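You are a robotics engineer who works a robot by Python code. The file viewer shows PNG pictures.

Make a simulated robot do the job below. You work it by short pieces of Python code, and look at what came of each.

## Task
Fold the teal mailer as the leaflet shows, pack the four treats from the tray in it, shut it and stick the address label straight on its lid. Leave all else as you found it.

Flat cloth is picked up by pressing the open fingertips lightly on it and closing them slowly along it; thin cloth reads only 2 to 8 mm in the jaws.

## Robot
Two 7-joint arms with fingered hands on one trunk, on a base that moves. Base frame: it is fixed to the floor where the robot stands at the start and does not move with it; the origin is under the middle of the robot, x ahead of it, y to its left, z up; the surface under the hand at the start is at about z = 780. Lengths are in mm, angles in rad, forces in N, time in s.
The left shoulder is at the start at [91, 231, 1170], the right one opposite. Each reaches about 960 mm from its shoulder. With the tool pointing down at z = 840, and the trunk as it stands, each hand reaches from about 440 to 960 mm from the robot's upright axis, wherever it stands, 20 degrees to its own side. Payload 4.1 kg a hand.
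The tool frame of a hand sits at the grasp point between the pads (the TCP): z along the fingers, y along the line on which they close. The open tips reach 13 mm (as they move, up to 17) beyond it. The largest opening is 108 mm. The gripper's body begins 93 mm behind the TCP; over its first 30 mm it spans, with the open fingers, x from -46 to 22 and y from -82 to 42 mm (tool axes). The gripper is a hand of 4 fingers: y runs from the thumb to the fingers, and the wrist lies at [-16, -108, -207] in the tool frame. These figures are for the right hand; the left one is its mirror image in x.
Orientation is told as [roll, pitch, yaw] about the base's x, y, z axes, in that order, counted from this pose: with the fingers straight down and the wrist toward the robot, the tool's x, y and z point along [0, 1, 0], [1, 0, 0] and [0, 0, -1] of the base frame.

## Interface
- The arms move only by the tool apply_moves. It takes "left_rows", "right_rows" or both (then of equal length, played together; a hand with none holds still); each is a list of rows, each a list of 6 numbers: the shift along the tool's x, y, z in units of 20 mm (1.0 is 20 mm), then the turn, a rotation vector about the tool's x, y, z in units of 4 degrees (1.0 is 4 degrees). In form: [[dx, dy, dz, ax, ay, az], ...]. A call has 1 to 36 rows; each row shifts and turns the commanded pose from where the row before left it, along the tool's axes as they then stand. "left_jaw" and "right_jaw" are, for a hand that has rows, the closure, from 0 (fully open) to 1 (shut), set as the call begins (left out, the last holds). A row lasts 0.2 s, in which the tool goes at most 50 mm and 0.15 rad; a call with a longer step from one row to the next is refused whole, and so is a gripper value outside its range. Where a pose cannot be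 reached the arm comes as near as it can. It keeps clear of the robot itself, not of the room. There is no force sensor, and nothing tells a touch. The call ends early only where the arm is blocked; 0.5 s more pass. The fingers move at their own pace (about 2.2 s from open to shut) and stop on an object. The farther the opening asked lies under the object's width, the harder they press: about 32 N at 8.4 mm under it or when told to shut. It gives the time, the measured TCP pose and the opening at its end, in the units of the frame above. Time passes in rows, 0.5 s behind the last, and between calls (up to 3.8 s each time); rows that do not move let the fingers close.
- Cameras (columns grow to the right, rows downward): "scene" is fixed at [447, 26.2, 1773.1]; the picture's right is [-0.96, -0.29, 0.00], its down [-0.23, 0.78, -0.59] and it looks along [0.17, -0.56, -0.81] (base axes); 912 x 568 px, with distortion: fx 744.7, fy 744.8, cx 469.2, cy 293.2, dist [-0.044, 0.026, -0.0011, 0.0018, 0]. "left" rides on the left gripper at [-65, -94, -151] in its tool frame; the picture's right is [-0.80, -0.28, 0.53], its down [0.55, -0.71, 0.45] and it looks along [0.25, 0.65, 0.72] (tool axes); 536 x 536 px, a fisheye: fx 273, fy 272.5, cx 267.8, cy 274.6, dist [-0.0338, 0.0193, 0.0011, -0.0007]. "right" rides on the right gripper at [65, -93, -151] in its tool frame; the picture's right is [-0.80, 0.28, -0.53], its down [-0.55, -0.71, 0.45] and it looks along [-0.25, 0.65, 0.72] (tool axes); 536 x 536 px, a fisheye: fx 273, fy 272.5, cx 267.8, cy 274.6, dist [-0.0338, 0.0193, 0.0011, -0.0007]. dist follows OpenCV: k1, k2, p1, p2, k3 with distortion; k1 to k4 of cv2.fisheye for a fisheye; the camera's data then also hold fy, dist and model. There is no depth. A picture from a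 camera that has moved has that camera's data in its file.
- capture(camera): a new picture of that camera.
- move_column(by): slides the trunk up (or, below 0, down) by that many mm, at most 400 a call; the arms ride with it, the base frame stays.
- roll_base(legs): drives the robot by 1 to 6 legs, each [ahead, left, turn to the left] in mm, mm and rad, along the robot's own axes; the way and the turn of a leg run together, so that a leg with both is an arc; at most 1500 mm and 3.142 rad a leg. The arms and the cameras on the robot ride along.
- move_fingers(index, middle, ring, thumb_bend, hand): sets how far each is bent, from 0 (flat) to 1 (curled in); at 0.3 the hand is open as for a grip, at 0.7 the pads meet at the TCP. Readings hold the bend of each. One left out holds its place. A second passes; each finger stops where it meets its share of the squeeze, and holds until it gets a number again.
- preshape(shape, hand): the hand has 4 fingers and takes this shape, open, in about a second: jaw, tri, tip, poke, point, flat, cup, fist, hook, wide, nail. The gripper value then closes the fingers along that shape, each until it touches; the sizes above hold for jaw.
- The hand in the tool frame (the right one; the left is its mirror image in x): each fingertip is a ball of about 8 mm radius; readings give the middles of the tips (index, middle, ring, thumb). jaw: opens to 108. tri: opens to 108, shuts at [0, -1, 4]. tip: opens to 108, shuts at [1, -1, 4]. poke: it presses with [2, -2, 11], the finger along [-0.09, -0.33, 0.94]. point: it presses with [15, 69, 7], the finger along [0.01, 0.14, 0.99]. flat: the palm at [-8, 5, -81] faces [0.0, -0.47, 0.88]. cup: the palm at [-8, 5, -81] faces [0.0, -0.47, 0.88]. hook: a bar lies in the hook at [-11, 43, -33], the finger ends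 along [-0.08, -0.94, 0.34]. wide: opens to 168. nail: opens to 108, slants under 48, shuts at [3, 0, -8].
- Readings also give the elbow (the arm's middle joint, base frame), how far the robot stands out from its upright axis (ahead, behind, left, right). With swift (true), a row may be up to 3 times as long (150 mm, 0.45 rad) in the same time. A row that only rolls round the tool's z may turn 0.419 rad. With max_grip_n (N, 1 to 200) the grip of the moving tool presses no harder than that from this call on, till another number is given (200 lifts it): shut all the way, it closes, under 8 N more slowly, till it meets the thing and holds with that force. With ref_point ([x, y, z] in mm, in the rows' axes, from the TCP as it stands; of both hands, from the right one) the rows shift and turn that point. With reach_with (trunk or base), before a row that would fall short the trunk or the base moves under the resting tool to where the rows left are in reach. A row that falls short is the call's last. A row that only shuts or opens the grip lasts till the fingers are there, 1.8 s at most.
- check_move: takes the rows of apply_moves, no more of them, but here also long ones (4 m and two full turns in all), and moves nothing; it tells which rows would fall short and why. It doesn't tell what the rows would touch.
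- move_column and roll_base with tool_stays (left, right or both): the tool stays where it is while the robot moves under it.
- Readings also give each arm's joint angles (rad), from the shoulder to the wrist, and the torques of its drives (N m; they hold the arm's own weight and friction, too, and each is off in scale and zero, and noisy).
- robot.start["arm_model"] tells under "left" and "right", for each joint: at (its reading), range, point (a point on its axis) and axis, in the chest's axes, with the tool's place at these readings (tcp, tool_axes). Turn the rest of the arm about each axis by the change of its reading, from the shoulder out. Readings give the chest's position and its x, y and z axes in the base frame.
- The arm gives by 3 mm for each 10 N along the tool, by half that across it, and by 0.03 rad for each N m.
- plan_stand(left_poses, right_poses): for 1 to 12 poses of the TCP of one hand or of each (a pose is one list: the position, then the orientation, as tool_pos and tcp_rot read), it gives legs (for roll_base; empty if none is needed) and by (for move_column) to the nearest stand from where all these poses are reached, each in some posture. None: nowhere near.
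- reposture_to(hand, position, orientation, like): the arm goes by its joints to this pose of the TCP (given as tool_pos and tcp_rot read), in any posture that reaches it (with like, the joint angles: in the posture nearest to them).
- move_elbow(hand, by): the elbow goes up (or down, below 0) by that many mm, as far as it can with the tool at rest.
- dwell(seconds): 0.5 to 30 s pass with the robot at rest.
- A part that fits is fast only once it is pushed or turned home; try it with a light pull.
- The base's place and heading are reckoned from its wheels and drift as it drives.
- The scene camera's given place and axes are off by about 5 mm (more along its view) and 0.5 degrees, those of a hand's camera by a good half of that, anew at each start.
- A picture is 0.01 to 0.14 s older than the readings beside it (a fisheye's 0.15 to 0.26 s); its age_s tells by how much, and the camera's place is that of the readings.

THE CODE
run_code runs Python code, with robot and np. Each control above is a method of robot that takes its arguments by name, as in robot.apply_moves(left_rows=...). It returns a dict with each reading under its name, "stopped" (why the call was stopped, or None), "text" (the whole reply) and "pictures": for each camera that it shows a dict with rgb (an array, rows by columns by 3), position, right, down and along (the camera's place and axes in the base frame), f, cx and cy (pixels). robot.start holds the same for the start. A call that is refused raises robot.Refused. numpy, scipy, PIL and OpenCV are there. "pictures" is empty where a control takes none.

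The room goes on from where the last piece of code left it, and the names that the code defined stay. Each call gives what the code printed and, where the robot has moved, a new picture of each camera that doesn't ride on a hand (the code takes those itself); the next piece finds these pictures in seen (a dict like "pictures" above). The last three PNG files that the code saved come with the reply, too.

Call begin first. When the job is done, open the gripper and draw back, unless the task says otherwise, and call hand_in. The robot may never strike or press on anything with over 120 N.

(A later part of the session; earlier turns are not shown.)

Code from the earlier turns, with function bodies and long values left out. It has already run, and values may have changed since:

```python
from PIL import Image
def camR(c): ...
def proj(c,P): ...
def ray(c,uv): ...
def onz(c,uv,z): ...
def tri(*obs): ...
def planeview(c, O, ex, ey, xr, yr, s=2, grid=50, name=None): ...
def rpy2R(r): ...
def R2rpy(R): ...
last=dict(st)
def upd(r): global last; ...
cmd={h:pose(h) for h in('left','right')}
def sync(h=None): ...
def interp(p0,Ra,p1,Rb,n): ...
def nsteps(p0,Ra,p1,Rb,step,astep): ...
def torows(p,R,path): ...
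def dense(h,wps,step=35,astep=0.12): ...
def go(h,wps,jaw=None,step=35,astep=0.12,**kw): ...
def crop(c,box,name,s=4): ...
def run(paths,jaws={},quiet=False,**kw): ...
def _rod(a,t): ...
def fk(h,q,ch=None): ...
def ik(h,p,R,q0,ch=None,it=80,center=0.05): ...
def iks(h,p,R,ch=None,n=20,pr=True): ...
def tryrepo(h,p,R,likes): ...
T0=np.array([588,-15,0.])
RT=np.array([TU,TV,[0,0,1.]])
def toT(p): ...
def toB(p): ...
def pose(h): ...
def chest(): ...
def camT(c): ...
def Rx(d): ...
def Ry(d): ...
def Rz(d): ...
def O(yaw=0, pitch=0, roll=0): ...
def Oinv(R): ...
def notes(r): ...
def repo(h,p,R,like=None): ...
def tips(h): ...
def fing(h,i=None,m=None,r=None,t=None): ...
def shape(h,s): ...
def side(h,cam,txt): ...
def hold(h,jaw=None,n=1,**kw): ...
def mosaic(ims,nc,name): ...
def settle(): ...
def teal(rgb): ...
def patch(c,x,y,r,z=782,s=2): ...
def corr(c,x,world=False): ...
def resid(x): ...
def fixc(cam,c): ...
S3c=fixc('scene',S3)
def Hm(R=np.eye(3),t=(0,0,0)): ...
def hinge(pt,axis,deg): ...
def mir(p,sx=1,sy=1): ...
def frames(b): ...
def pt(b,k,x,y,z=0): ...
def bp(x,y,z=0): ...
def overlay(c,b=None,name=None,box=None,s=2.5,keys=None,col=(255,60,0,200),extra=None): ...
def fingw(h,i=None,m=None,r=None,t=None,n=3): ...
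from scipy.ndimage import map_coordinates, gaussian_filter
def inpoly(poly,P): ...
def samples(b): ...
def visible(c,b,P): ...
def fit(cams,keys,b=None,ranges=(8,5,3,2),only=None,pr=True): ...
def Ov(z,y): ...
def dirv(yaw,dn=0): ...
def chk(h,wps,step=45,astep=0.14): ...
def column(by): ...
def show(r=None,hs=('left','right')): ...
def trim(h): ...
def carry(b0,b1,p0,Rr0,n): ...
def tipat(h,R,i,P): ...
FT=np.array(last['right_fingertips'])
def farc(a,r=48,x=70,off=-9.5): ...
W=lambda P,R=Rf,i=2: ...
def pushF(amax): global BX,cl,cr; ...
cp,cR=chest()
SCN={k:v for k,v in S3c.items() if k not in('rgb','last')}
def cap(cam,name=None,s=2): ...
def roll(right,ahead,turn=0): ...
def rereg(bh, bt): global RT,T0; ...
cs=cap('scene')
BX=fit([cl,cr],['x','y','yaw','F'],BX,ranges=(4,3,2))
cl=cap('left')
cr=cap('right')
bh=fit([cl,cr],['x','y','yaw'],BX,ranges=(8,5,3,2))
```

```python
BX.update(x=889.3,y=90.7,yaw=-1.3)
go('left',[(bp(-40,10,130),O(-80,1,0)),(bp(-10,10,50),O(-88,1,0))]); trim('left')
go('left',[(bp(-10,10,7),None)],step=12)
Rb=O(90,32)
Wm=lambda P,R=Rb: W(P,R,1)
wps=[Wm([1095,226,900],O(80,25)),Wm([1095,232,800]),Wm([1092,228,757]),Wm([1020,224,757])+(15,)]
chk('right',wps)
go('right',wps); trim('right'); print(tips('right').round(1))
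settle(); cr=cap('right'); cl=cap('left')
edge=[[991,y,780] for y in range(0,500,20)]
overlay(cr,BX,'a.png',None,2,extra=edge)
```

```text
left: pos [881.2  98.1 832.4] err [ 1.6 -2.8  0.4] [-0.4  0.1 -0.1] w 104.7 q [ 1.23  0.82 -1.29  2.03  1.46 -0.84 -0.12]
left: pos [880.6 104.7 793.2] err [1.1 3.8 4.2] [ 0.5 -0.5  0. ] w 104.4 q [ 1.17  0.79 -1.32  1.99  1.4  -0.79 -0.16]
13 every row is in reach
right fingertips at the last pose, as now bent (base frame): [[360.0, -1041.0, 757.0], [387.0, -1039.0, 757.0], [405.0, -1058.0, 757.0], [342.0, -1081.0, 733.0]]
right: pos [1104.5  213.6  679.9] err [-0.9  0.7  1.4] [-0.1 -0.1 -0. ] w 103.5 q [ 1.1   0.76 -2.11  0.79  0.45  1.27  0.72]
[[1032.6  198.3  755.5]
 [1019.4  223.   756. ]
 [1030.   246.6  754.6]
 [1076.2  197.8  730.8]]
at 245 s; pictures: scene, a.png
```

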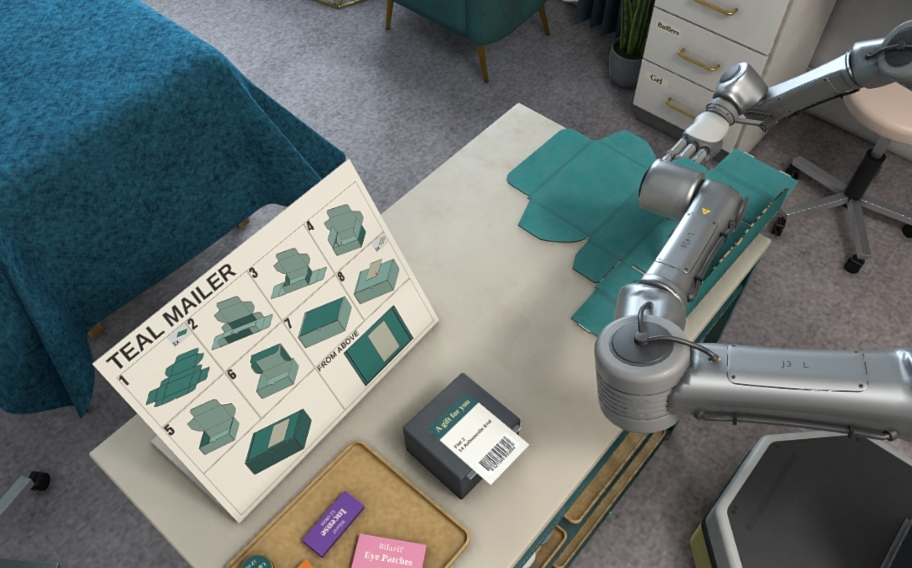

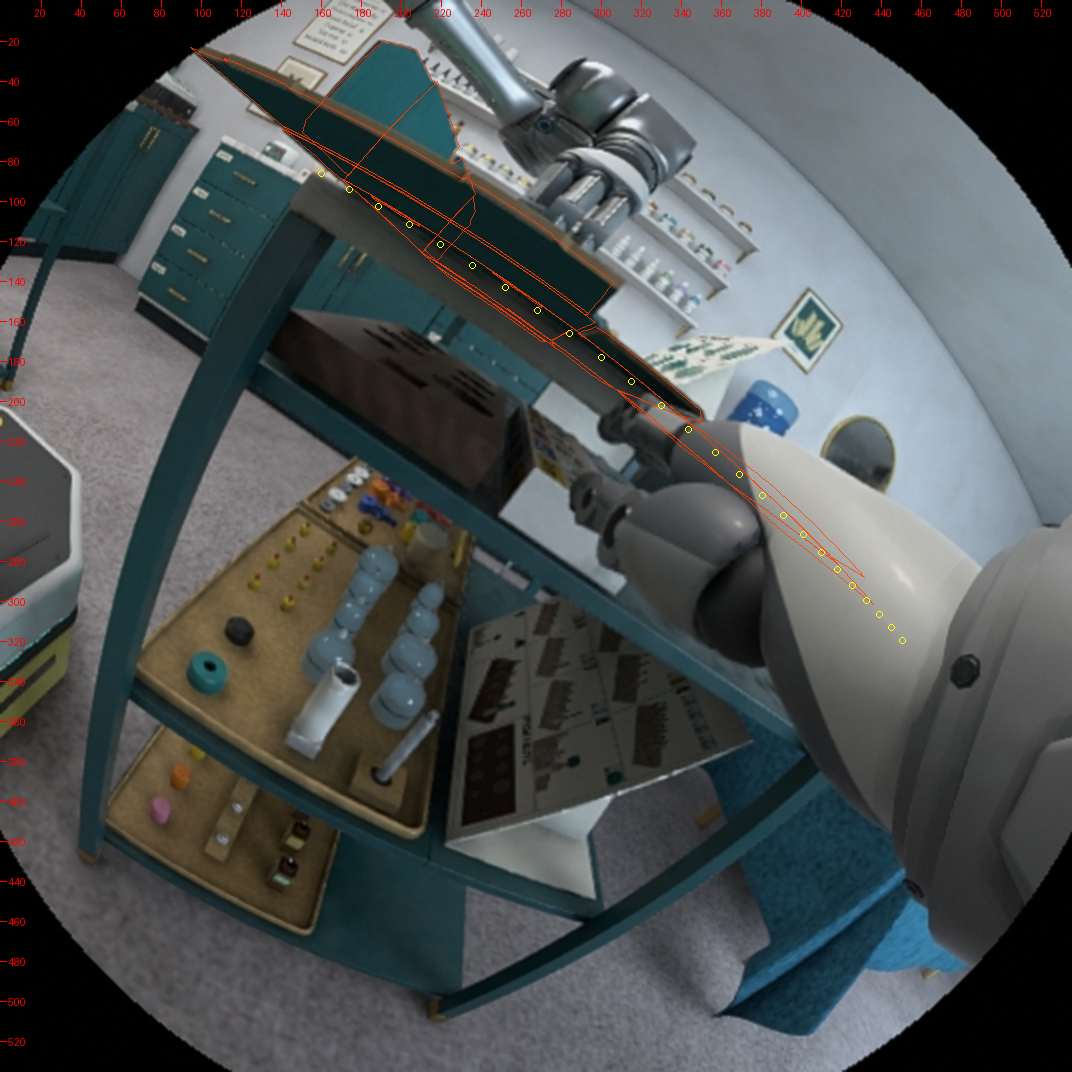

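```python
def barc(a,r=52,x=90,off=-9.5): return pt(dict(BX,B=a),'B',x,71+r,off)
Wi=lambda P,R=Rb: W(P,R,0)
go('right',[Wm([1004,226,757])+(10,),Wm([1004,228,794])+(8,)])
settle(); cs=cap('scene'); cl=cap('left')
go('right',[Wi(barc(25,x=115))+(8,),Wi(barc(28,x=92))+(8,)]+[Wi(barc(a)) for a in range(32,53,5)])
settle(); cs2=cap('scene'); cl2=cap('left'); cr=cap('right')
b=dict(BX,B=52)
mosaic([overlay(cl,dict(BX,B=25),None,None,1.3),overlay(cl2,b,None,None,1.3),overlay(cr,b,None,None,1.3),overlay(cs2,b,None,(480,40,828,388),2)],2,'a.png')
```

```text
right: pos [1090.7  216.9  711. ] err [ 1.3 -0.  -4.5] [ 0.2 -0.2  0.4] w 103.5 q [ 1.16  0.82 -2.08  0.93  0.41  1.2   0.75]
right: pos [1059.9  214.7  734.1] err [ 4.4  2.  -4.8] [-0.3 -0.1 -0.5] w 103.8 q [ 1.21  0.86 -2.04  1.09  0.39  1.07  0.78]
at 251 s; pictures: scene, a.png
```

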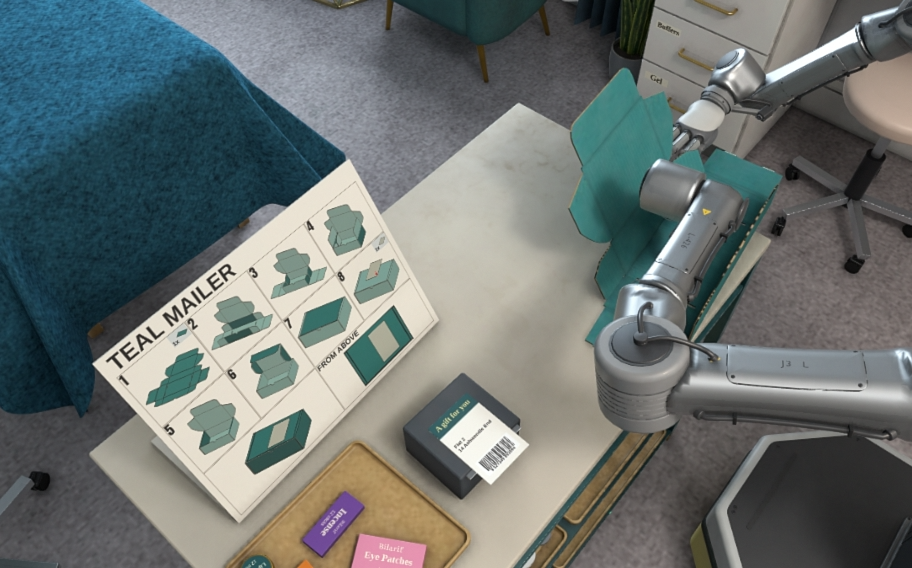

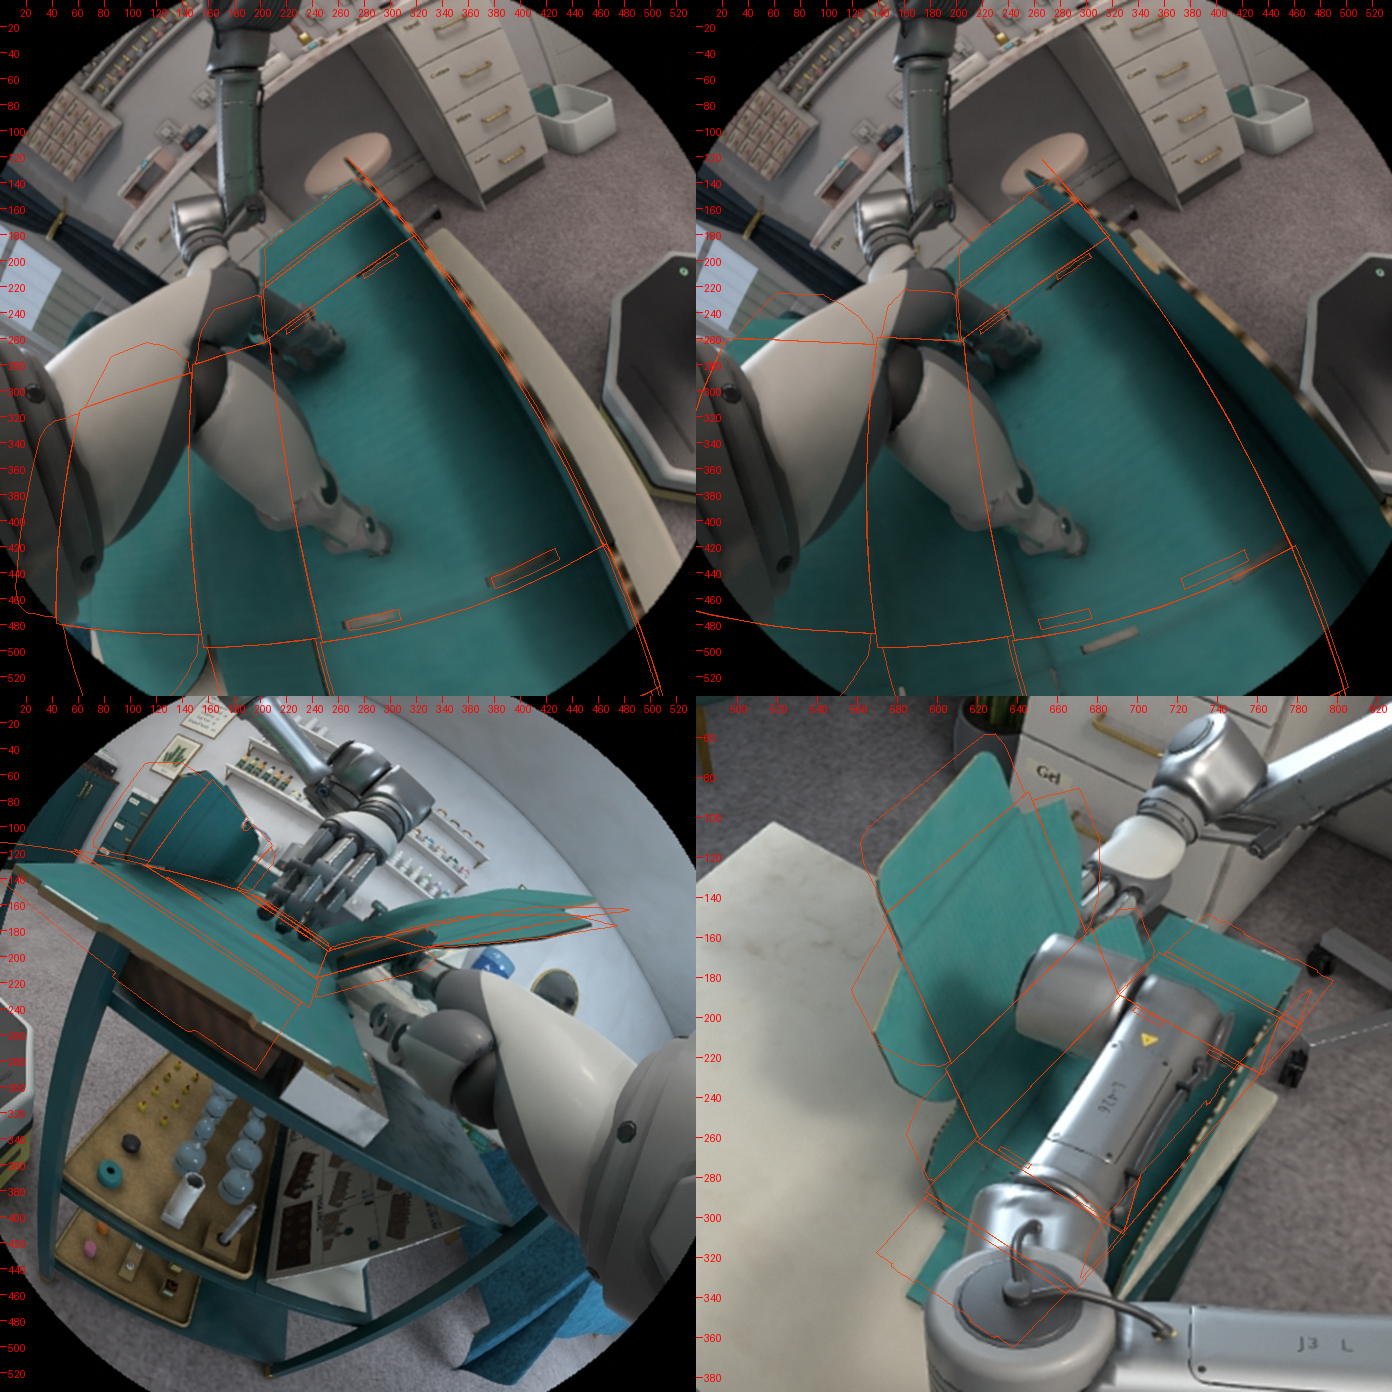

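```python
b=fit([cl2,cr,cs2],['x','y','yaw','B','LID','pit','rol','z'],dict(BX,B=52,x=872,y=88,yaw=2),ranges=(15,10,6,4,3))
b=fit([cl2,cr,cs2],['x','y','yaw','B','LID','BR','pit','rol','z','F','SR'],b,ranges=(8,6,4,3))
def look4(b,cams,name='a.png',extra=None):
    ims=[overlay(c,b,None,(480,20,828,368),2,extra=extra) if c['model']!='fisheye' else overlay(c,b,None,None,1.3,extra=extra) for c in cams]
    mosaic(ims,2,name)
look4(b,[cl2,cr,cs2],extra=tips('right'))
print(last['left_joint torques'],tips('left').round(1),tips('right').round(1))
```

```text
{'x': 873.5, 'y': 85.5, 'yaw': 6.9, 'B': 49.3, 'LID': 11.7, 'pit': 1.1, 'rol': -0.2, 'z': 784.0} n 1167 med 0.91
{'x': 873.7, 'y': 86.0, 'yaw': 7.0, 'B': 56.0, 'LID': 3.4, 'BR': 2.7, 'pit': 0.4, 'rol': -0.0, 'z': 783.9, 'F': 92.3, 'SR': 0.6} n 1225 med 0.88
[15.96, 5.82, 5.73, -0.44, -0.89, -0.5, -0.39] [[941.3  96.9 792.2]
 [942.9 116.5 792.1]
 [941.8 133.4 796.2]
 [820.  108.3 791. ]] [[ 985.9  201.4  812.6]
 [ 972.7  226.9  813.6]
 [ 983.6  250.5  811.3]
 [1029.3  201.1  787.7]]
at 251 s; pictures: a.png
```

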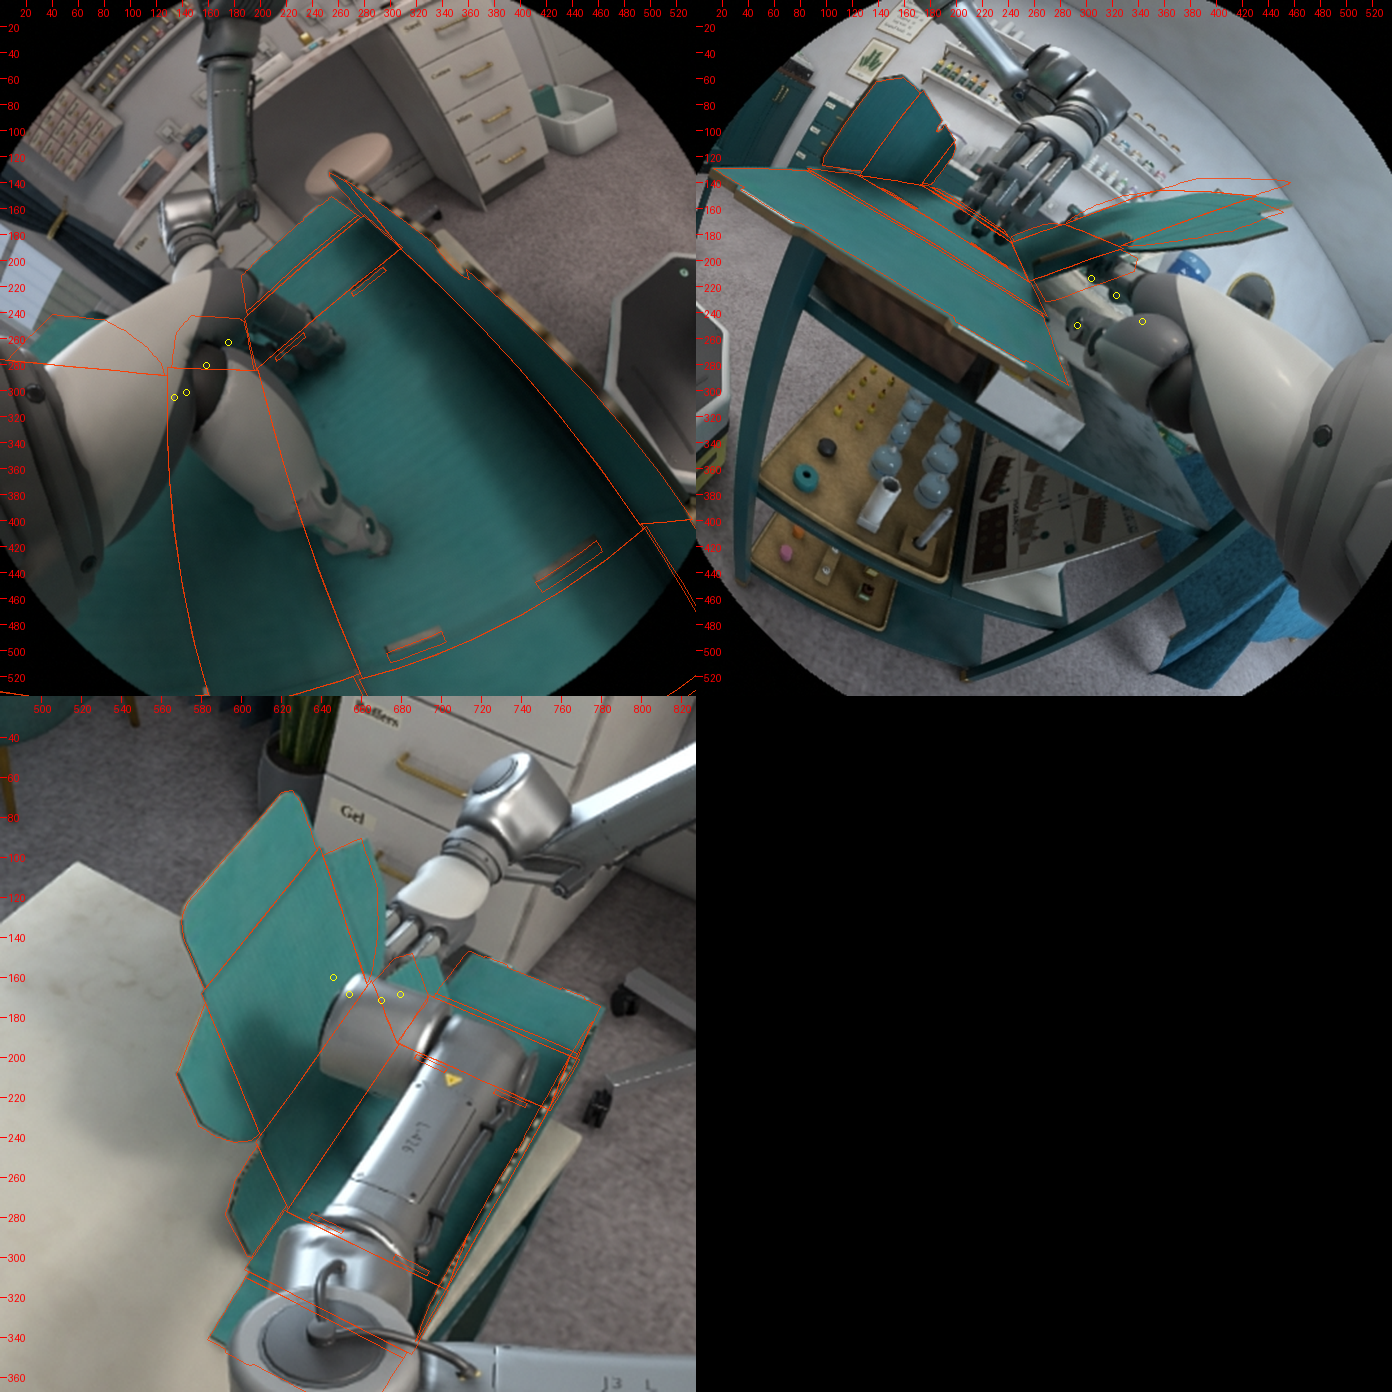

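```python
b=fit([cl2,cr,cs2],['BR','B','LID','DR'],dict(b,BR=28,LID=-3,B=57),ranges=(6,4,3))
overlay(cr,b,'b.png',(200,120,470,280),5,extra=tips('right'))
BX=dict(b,z=782,pit=0,rol=0)
def inpanel(b,k,P): return (np.linalg.inv(frames(b)[k])@np.r_[P,1])[:3]
print([inpanel(BX,'B',t).round(1) for t in tips('right')])
```

```text
{'BR': 23.0, 'B': 58.7, 'LID': -6.2, 'DR': -2.2} n 1193 med 1.0
[array([125.5, 112.7,  -9.6]), array([115.5, 127.5, -32.1]), array([129.2, 137. , -52.1]), array([168.5,  88.5, -17.7])]
at 251 s; pictures: b.png
```

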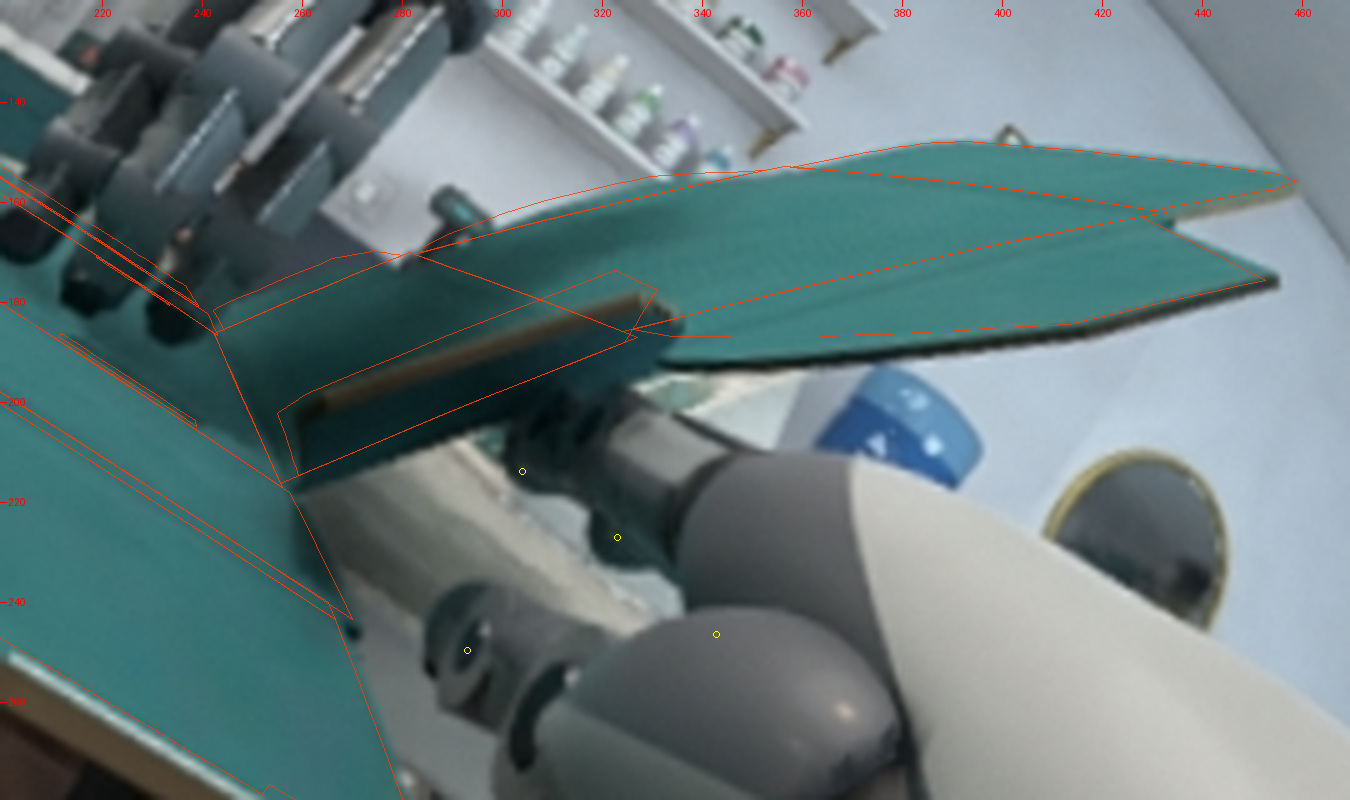

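```python
go('left',[(cmd['left'][0]-[0,0,2],None)])
e=pose('right')[0]-cmd['right'][0]
go('right',[Wi(barc(a,r=41.7,x=125.5,off=-9.6)-e*[1,0,0.5]) for a in range(62,83,4)])
settle(); cs=cap('scene'); cl=cap('left'); cr=cap('right')
b=fit([cl,cr,cs],['x','y','yaw','B','LID','BR'],dict(BX,B=80,LID=-3),ranges=(12,8,6,4,3))
look4(b,[cl,cr,cs],extra=tips('right'))
```

```text
left: pos [881.8 104.5 792.7] err [2.2 3.5 5.7] [ 0.7 -0.6  0.1] w 102.7 q [ 1.16  0.79 -1.32  1.99  1.38 -0.79 -0.15]
right: pos [1060.8  202.6  745.3] err [0.7 2.  0.9] [-0.5  0.5 -0.8] w 103.4 q [ 1.21  0.9  -2.02  1.16  0.38  1.05  0.77]
{'x': 876.2, 'y': 85.1, 'yaw': 6.6, 'B': 68.1, 'LID': 19.5, 'BR': 22.0} n 1109 med 0.87
at 254 s; pictures: scene, a.png
```

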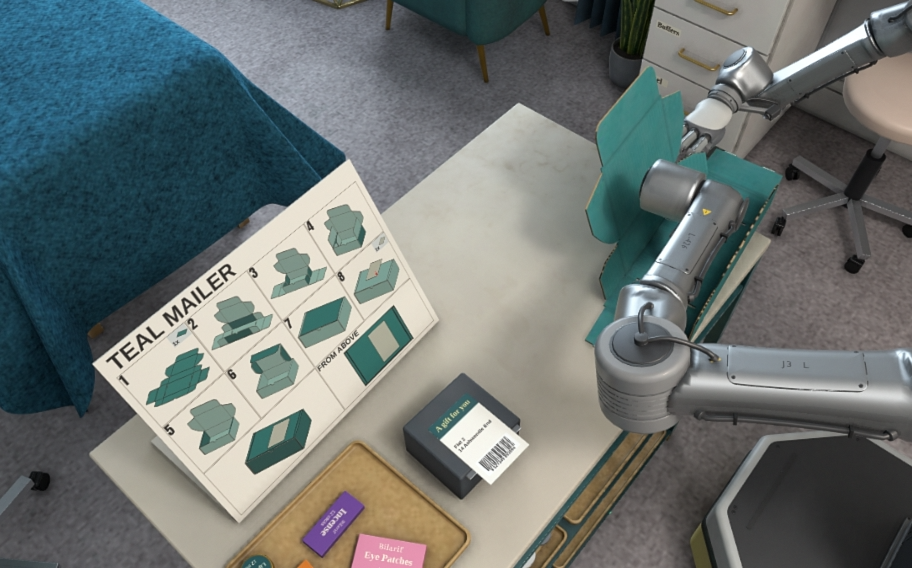

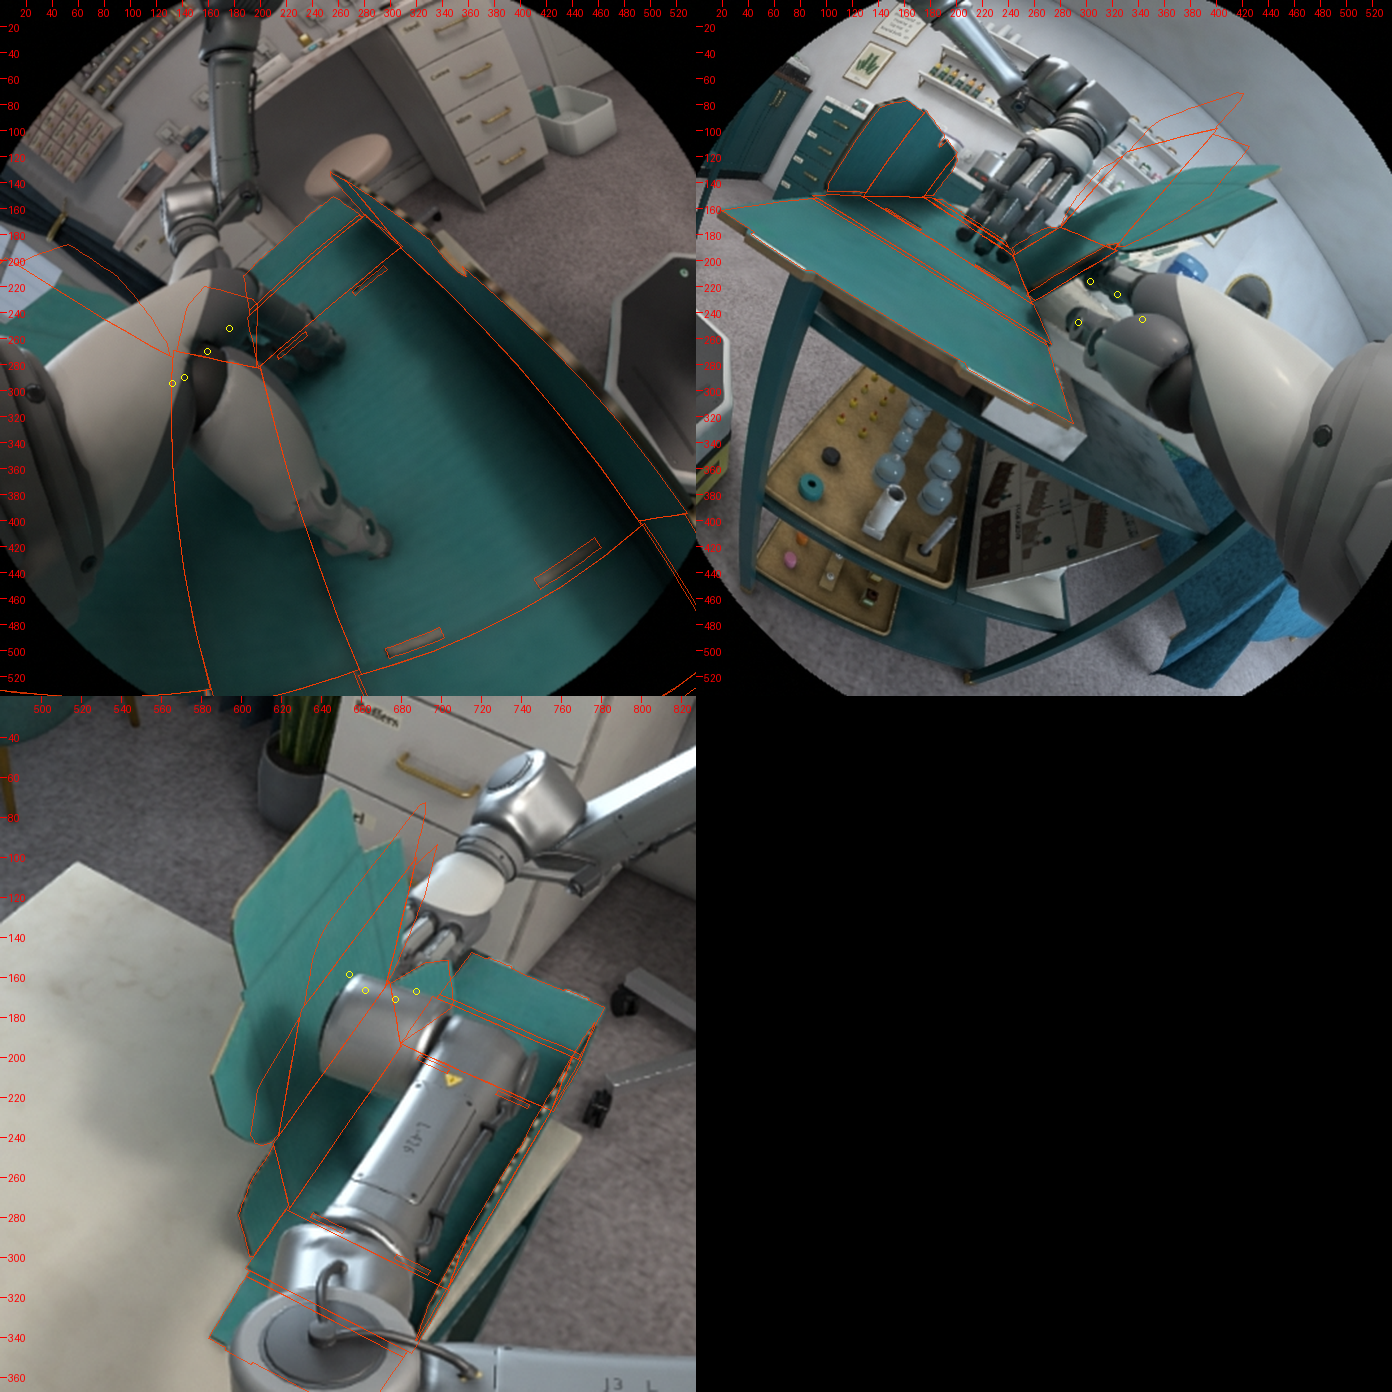

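```python
BX.update(x=876,y=85.1,yaw=6.6)
go('right',[Wi(barc(a,r=44,x=124,off=-9.6)-e*[1,0,0.5]) for a in range(84,97,4)])
settle(); cs=cap('scene'); cl=cap('left'); cr=cap('right')
b=fit([cl,cr,cs],['x','y','yaw','B','LID','BR'],dict(BX,B=79,LID=-3,BR=30),ranges=(8,6,4,3))
I=[overlay(cr,b,None,None,1.3),overlay(cs,b,None,(480,20,828,368),2)]
go('right',[Wi(barc(a,r=44,x=126,off=-9.6)) for a in range(88,39,-8)]+[Wi(barc(40,r=48,x=140,off=-14)),Wi(barc(40,r=50,x=200,off=-18))+(15,)])
settle(); cs=cap('scene'); cl=cap('left'); cr=cap('right')
b=fit([cl,cr,cs],['x','y','yaw','B','LID','BR'],dict(BX,B=37,LID=-8,BR=0),ranges=(12,8,6,4,3))
I+=[overlay(cr,b,None,None,1.3),overlay(cs,b,None,(480,20,828,368),2)]
mosaic(I,2,'a.png')
```

```text
right: pos [1063.8  189.   748.5] err [ 0.9  0.6 -0.7] [-0.4  0.3 -0.7] w 103.4 q [ 1.23  0.94 -2.04  1.24  0.39  1.01  0.74]
{'x': 876.0, 'y': 85.1, 'yaw': 6.6, 'B': 82.5, 'LID': -9.4, 'BR': 25.7} n 1152 med 0.95
right: pos [1135.3  241.   721.9] err [ 0.8 -0.8 -0.2] [0.2 0.3 0.1] w 103.9 q [ 1.1   0.72 -2.11  0.58  0.44  1.44  0.82]
{'x': 875.5, 'y': 85.1, 'yaw': 6.6, 'B': 44.5, 'LID': -26.0, 'BR': 6.9} n 1203 med 0.83
at 260 s; pictures: scene, a.png
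```

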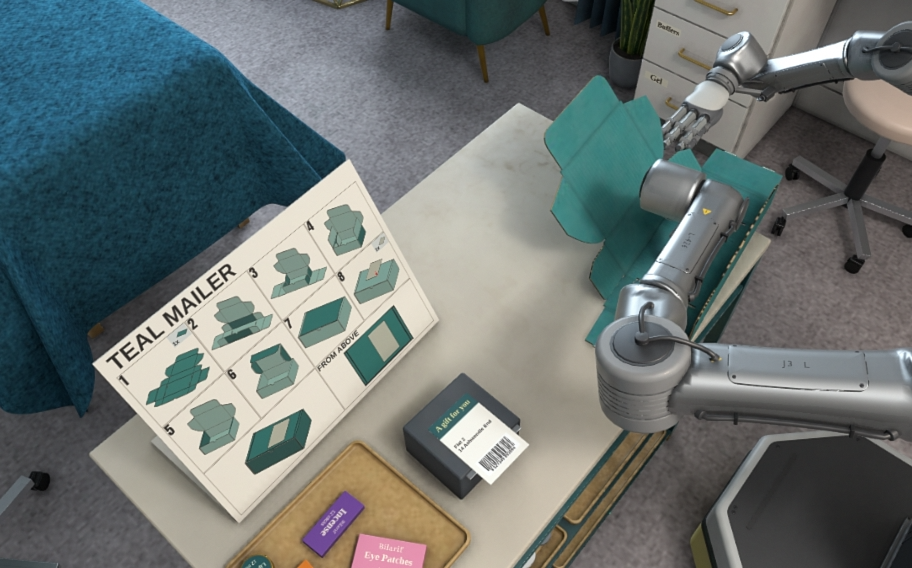

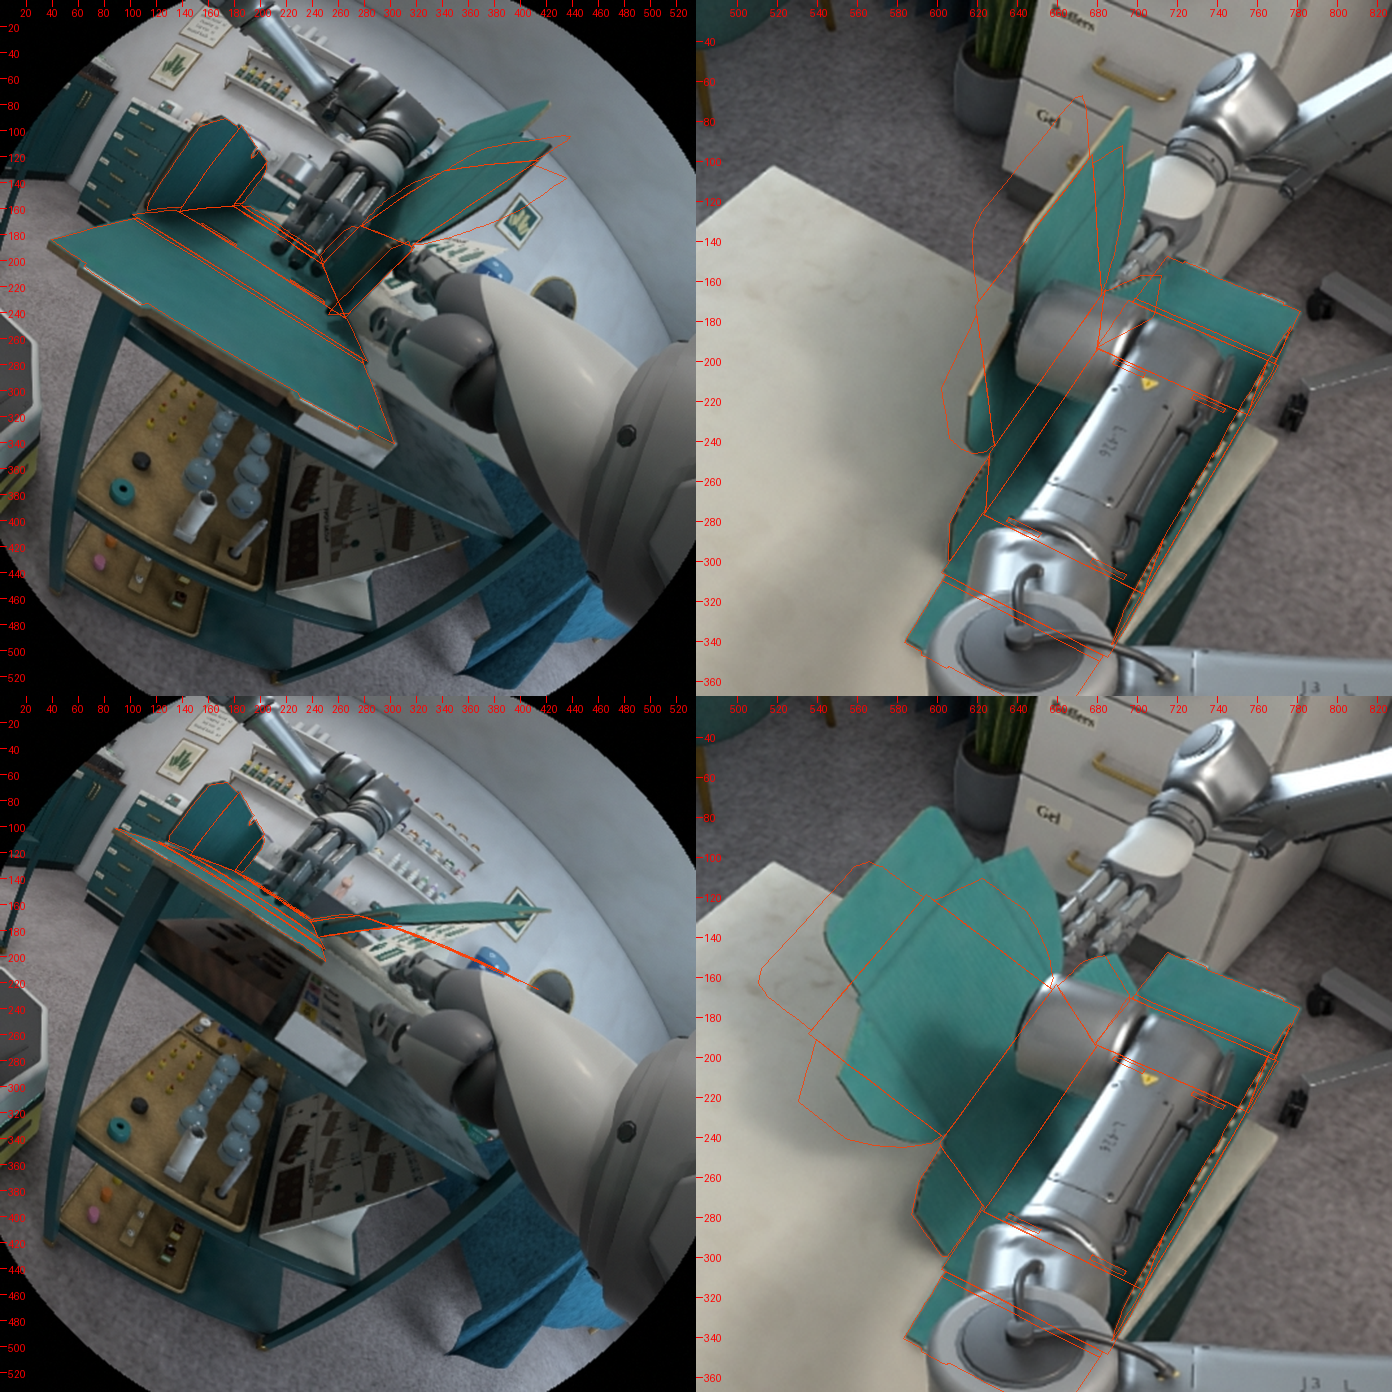

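```python
def scan(cams,b,key,vals,link=None):
    pre=[]
    for c in cams:
        tl=gaussian_filter(teal(c['rgb']),1.0); lg=gaussian_filter(np.log(c['rgb'][...,1]+5.),1.0); pre.append((tl,lg))
    sc=[]
    for v in vals:
        bb=dict(b); bb[key]=float(v); P,Tn,K=samples(bb); s=0
        for c,(tl,lg) in zip(cams,pre):
            uv=proj(c,P); d=proj(c,P+Tn)-uv; ln=np.linalg.norm(d,axis=1); d/=ln[:,None]+1e-9; nr=np.c_[-d[:,1],d[:,0]]*2
            f=lambda im,u: map_coordinates(im,[u[:,1],u[:,0]],order=1,mode='nearest')
            a1,a2=f(tl,uv+nr),f(tl,uv-nr)
            g=(abs(a1-a2)*2+abs(f(lg,uv+nr)-f(lg,uv-nr))*0.5)*(np.maximum(a1,a2)>0.15)
            s+=(np.minimum(g,0.6)*visible(c,bb,P)*np.minimum(ln,1.5)).sum()
        sc.append(s)
    bb=dict(b); bb[key]=float(vals[int(np.argmax(sc))]); return bb
b=scan([cr,cs],b,'LID',np.arange(-30,30,1.5)); BX=fit([cl,cr,cs],['x','y','yaw','B','LID','BR'],b,ranges=(3,2))
go('left',[(cmd['left'][0]+[0,0,60],None,15),(bp(-130,-10,130),O(-84,5))])
shape('left','flat'); settle(); FL=np.array(last['left_fingertips']); print(FL)
Rl=O(BX['yaw']-90,5)
WL=lambda P,R=None,i=1: (np.asarray(P)-(Rl if R is None else R)@FL[i],Rl if R is None else R)
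go('left',[WL(bp(-45,-18,100)),WL(bp(-45,-18,35))]); trim('left')
go('left',[WL(bp(-45,-18,1))],step=10); print(tips('left').round(1),last['left_joint torques'])
settle(); cs=cap('scene'); cl=cap('left'); cr=cap('right')
BX=fit([cl,cr,cs],['x','y','yaw','B','LID','F'],BX,ranges=(4,3,2))
look4(BX,[cl,cr,cs],extra=tips('left'))
```

```text
{'x': 875.9, 'y': 85.2, 'yaw': 6.5, 'B': 45.8, 'LID': 1.3, 'BR': 5.9} n 1297 med 0.68
left: pos [747.5  59.9 909.6] err [-0.4 -0.5 -2.4] [ 0.2 -0.1  0.2] w 103.8 q [ 1.17  1.26 -1.12  2.3   1.72 -0.79 -0.26]
[[-12.5 104.1 -26.6]
 [ 11.  115.  -20.8]
 [ 35.4 104.9 -26.2]
 [-13.1  54.5 -29.6]]
left: pos [721.3  39.5 786.6] err [-1.2  1.   0.3] [ 0.1 -0.3  0.2] w 0.0 q [ 0.94  1.24 -1.25  2.28  1.47 -0.65 -0.32]
left: pos [724.3  40.7 754.2] err [1.9 2.3 1.9] [ 0.3 -0.9 -0.2] w 0.0 q [ 0.89  1.19 -1.27  2.22  1.44 -0.61 -0.36]
[[825.9  39.4 791.3]
 [835.6  64.5 790.2]
 [821.4  87.1 791.2]
 [778.8  31.6 792.7]] [12.99, 9.37, 7.47, 1.72, -0.75, -0.1, -0.28]
{'x': 880.1, 'y': 86.3, 'yaw': 6.7, 'B': 47.9, 'LID': -2.8, 'F': 92.5} n 1295 med 0.62
at 269 s; pictures: scene, a.png
```

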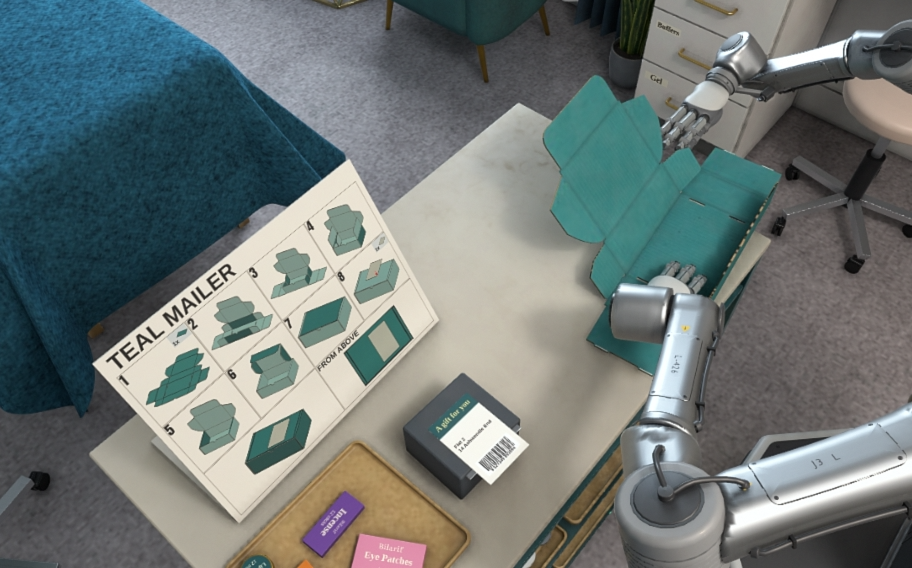

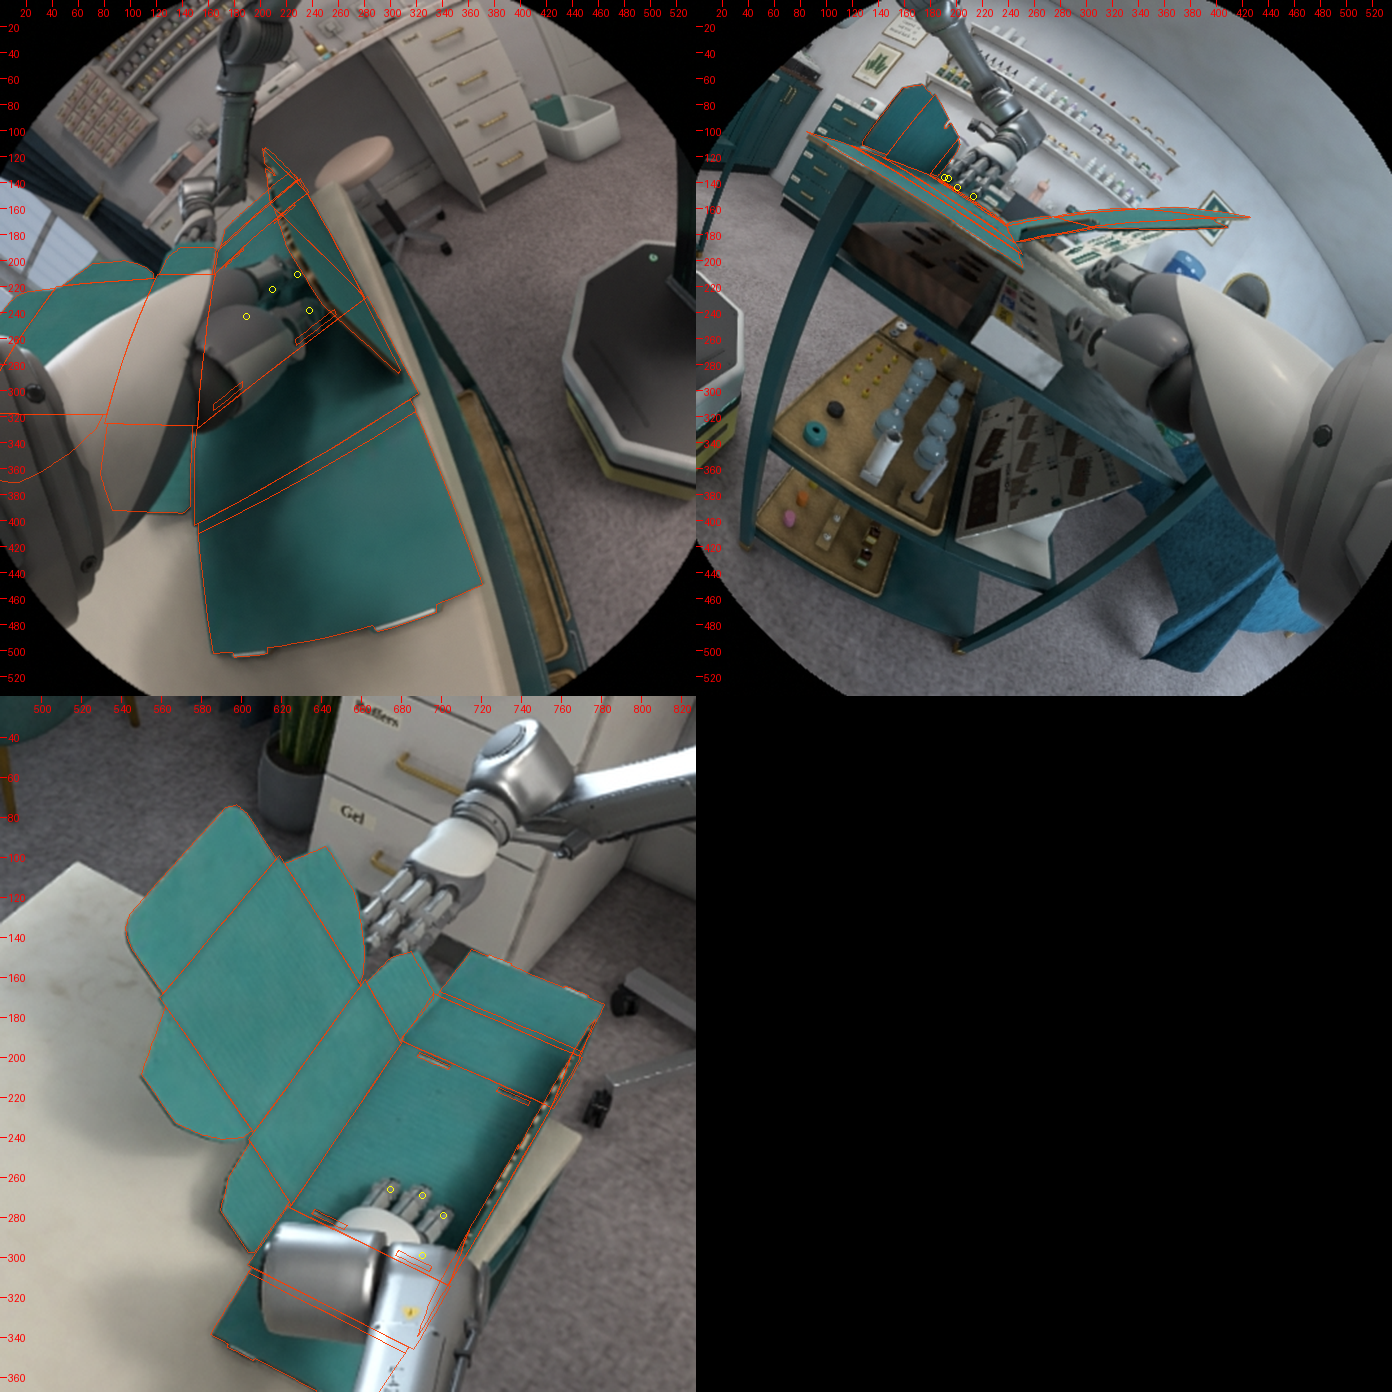

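```python
go('left',[(cmd['left'][0]-[0,0,3],None)]); print(last['left_joint torques'])
Rb2=O(100,30)
wps=[Wi(barc(46,r=90,x=200,off=-26),O(95,30)),Wi(barc(46,r=92,x=55,off=-26),Rb2)+(20,)]
chk('right',wps)
go('right',wps)
go('right',[Wi(barc(a,r=92-(a-46)*0.2,x=55,off=-11),Rb2) for a in range(46,91,4)])
settle(); cs=cap('scene'); cl=cap('left'); cr=cap('right')
b=dict(BX,B=88,LID=8); b=scan([cs,cl,cr],b,'B',np.arange(70,100,1.5)); b=scan([cs,cl,cr],b,'LID',np.arange(-10,30,1.5))
b=fit([cl,cr,cs],['x','y','yaw','B','LID'],b,ranges=(6,4,3))
look4(b,[cl,cr,cs],extra=tips('right'))
```

```text
left: pos [725.   41.3 753.5] err [2.5 2.9 4.2] [ 0.4 -1.6 -0.3] w 0.0 q [ 0.89  1.19 -1.27  2.22  1.45 -0.6  -0.39]
[11.57, 10.08, 4.88, 0.54, -0.87, -1.02, -0.39]
10 right hand would fall short: row 1, 2 (row 1: the arm is stretched; short by 10.0 mm and 0.017 rad; another posture of the arm reaches the last pose; with reach_with the robot looks for a place from which the rows are in reach)
right fingertips at the last pose, as now bent (base frame): [[447.0, -955.0, 830.0], [473.0, -949.0, 829.0], [495.0, -964.0, 830.0], [436.0, -998.0, 807.0]]
NOTE ['right hand out of reach, approached as far as the arm can: row 1 (row 1: the arm is stretched; short by 8.0 mm and 0.017 rad)']
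right: pos [1135.7  255.1  731.3] err [146.  -16.9 -23.2] [-0.2  1.4 -8.1] w 103.9 q [ 1.11  0.58 -2.48  0.3   0.78  1.63  0.86]
Traceback (most recent call last):
  File "code47", line 6, in <module>
    go('right',wps)
    ~~^^^^^^^^^^^^^
  File "code3", line 52, in go
    return run({h:dense(h,wps,step,astep)},{h:jaw},**kw)
  File "code6", line 24, in run
    show(r,list(paths)); [sync(h) for h in paths]; raise RuntimeError('short/stopped')
                                                   ^^^^^^^^^^^^^^^^^^^^^^^^^^^^^^^^^^^
RuntimeError: short/stopped
at 270 s; pictures: scene
```

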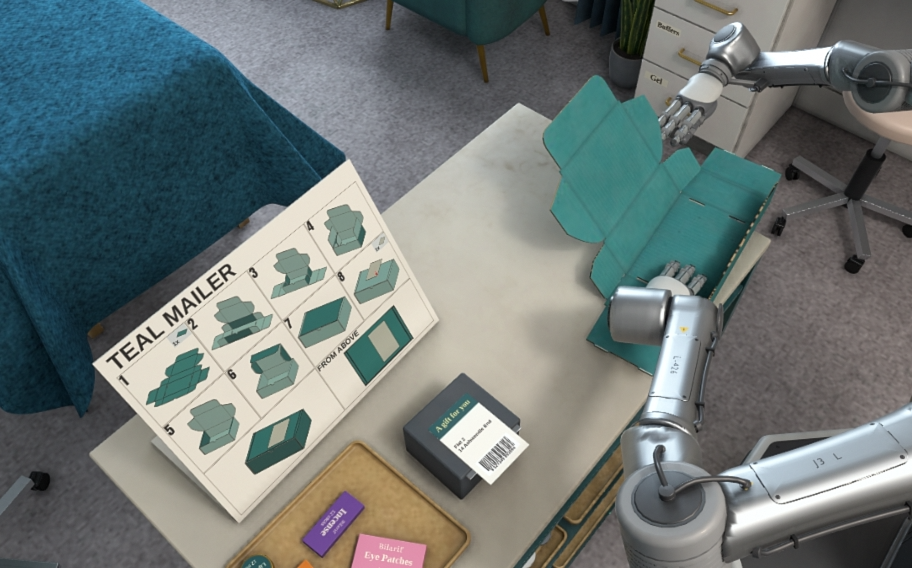

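```python
print(tips('right').round(1))
def wd(h,w):
    pts=fk(h,last[h+'_joint angles'])[2]; wr=w[0]+w[1]@np.array([-16 if h=='right' else 16,-108,-207]); return round(np.linalg.norm(wr-pts[1]))
print('now',wd('right',cmd['right']))
Rb2=O(97,28)
wps=[Wi(barc(46,r=72,x=185,off=-28),O(82,28)),Wi(barc(46,r=82,x=110,off=-28),O(87,28))+(20,),Wi(barc(46,r=86,x=55,off=-22),O(94,28))+(20,)]
print([wd('right',w) for w in wps],wd('right',Wi(barc(46,r=88,x=55,off=-11),Rb2)))
chk('right',wps+[Wi(barc(46,r=88,x=55,off=-11),Rb2)])
```

```text
[[1061.8  239.7  808.9]
 [1048.4  262.8  808.5]
 [1057.5  287.2  808. ]
 [1105.5  240.   784.6]]
now 730
[683, 681, 693] 697
10 every row is in reach
right fingertips at the last pose, as now bent (base frame): [[435.0, -950.0, 839.0], [461.0, -946.0, 838.0], [482.0, -962.0, 839.0], [421.0, -994.0, 818.0]]
at 270 s; pictures: scene
```

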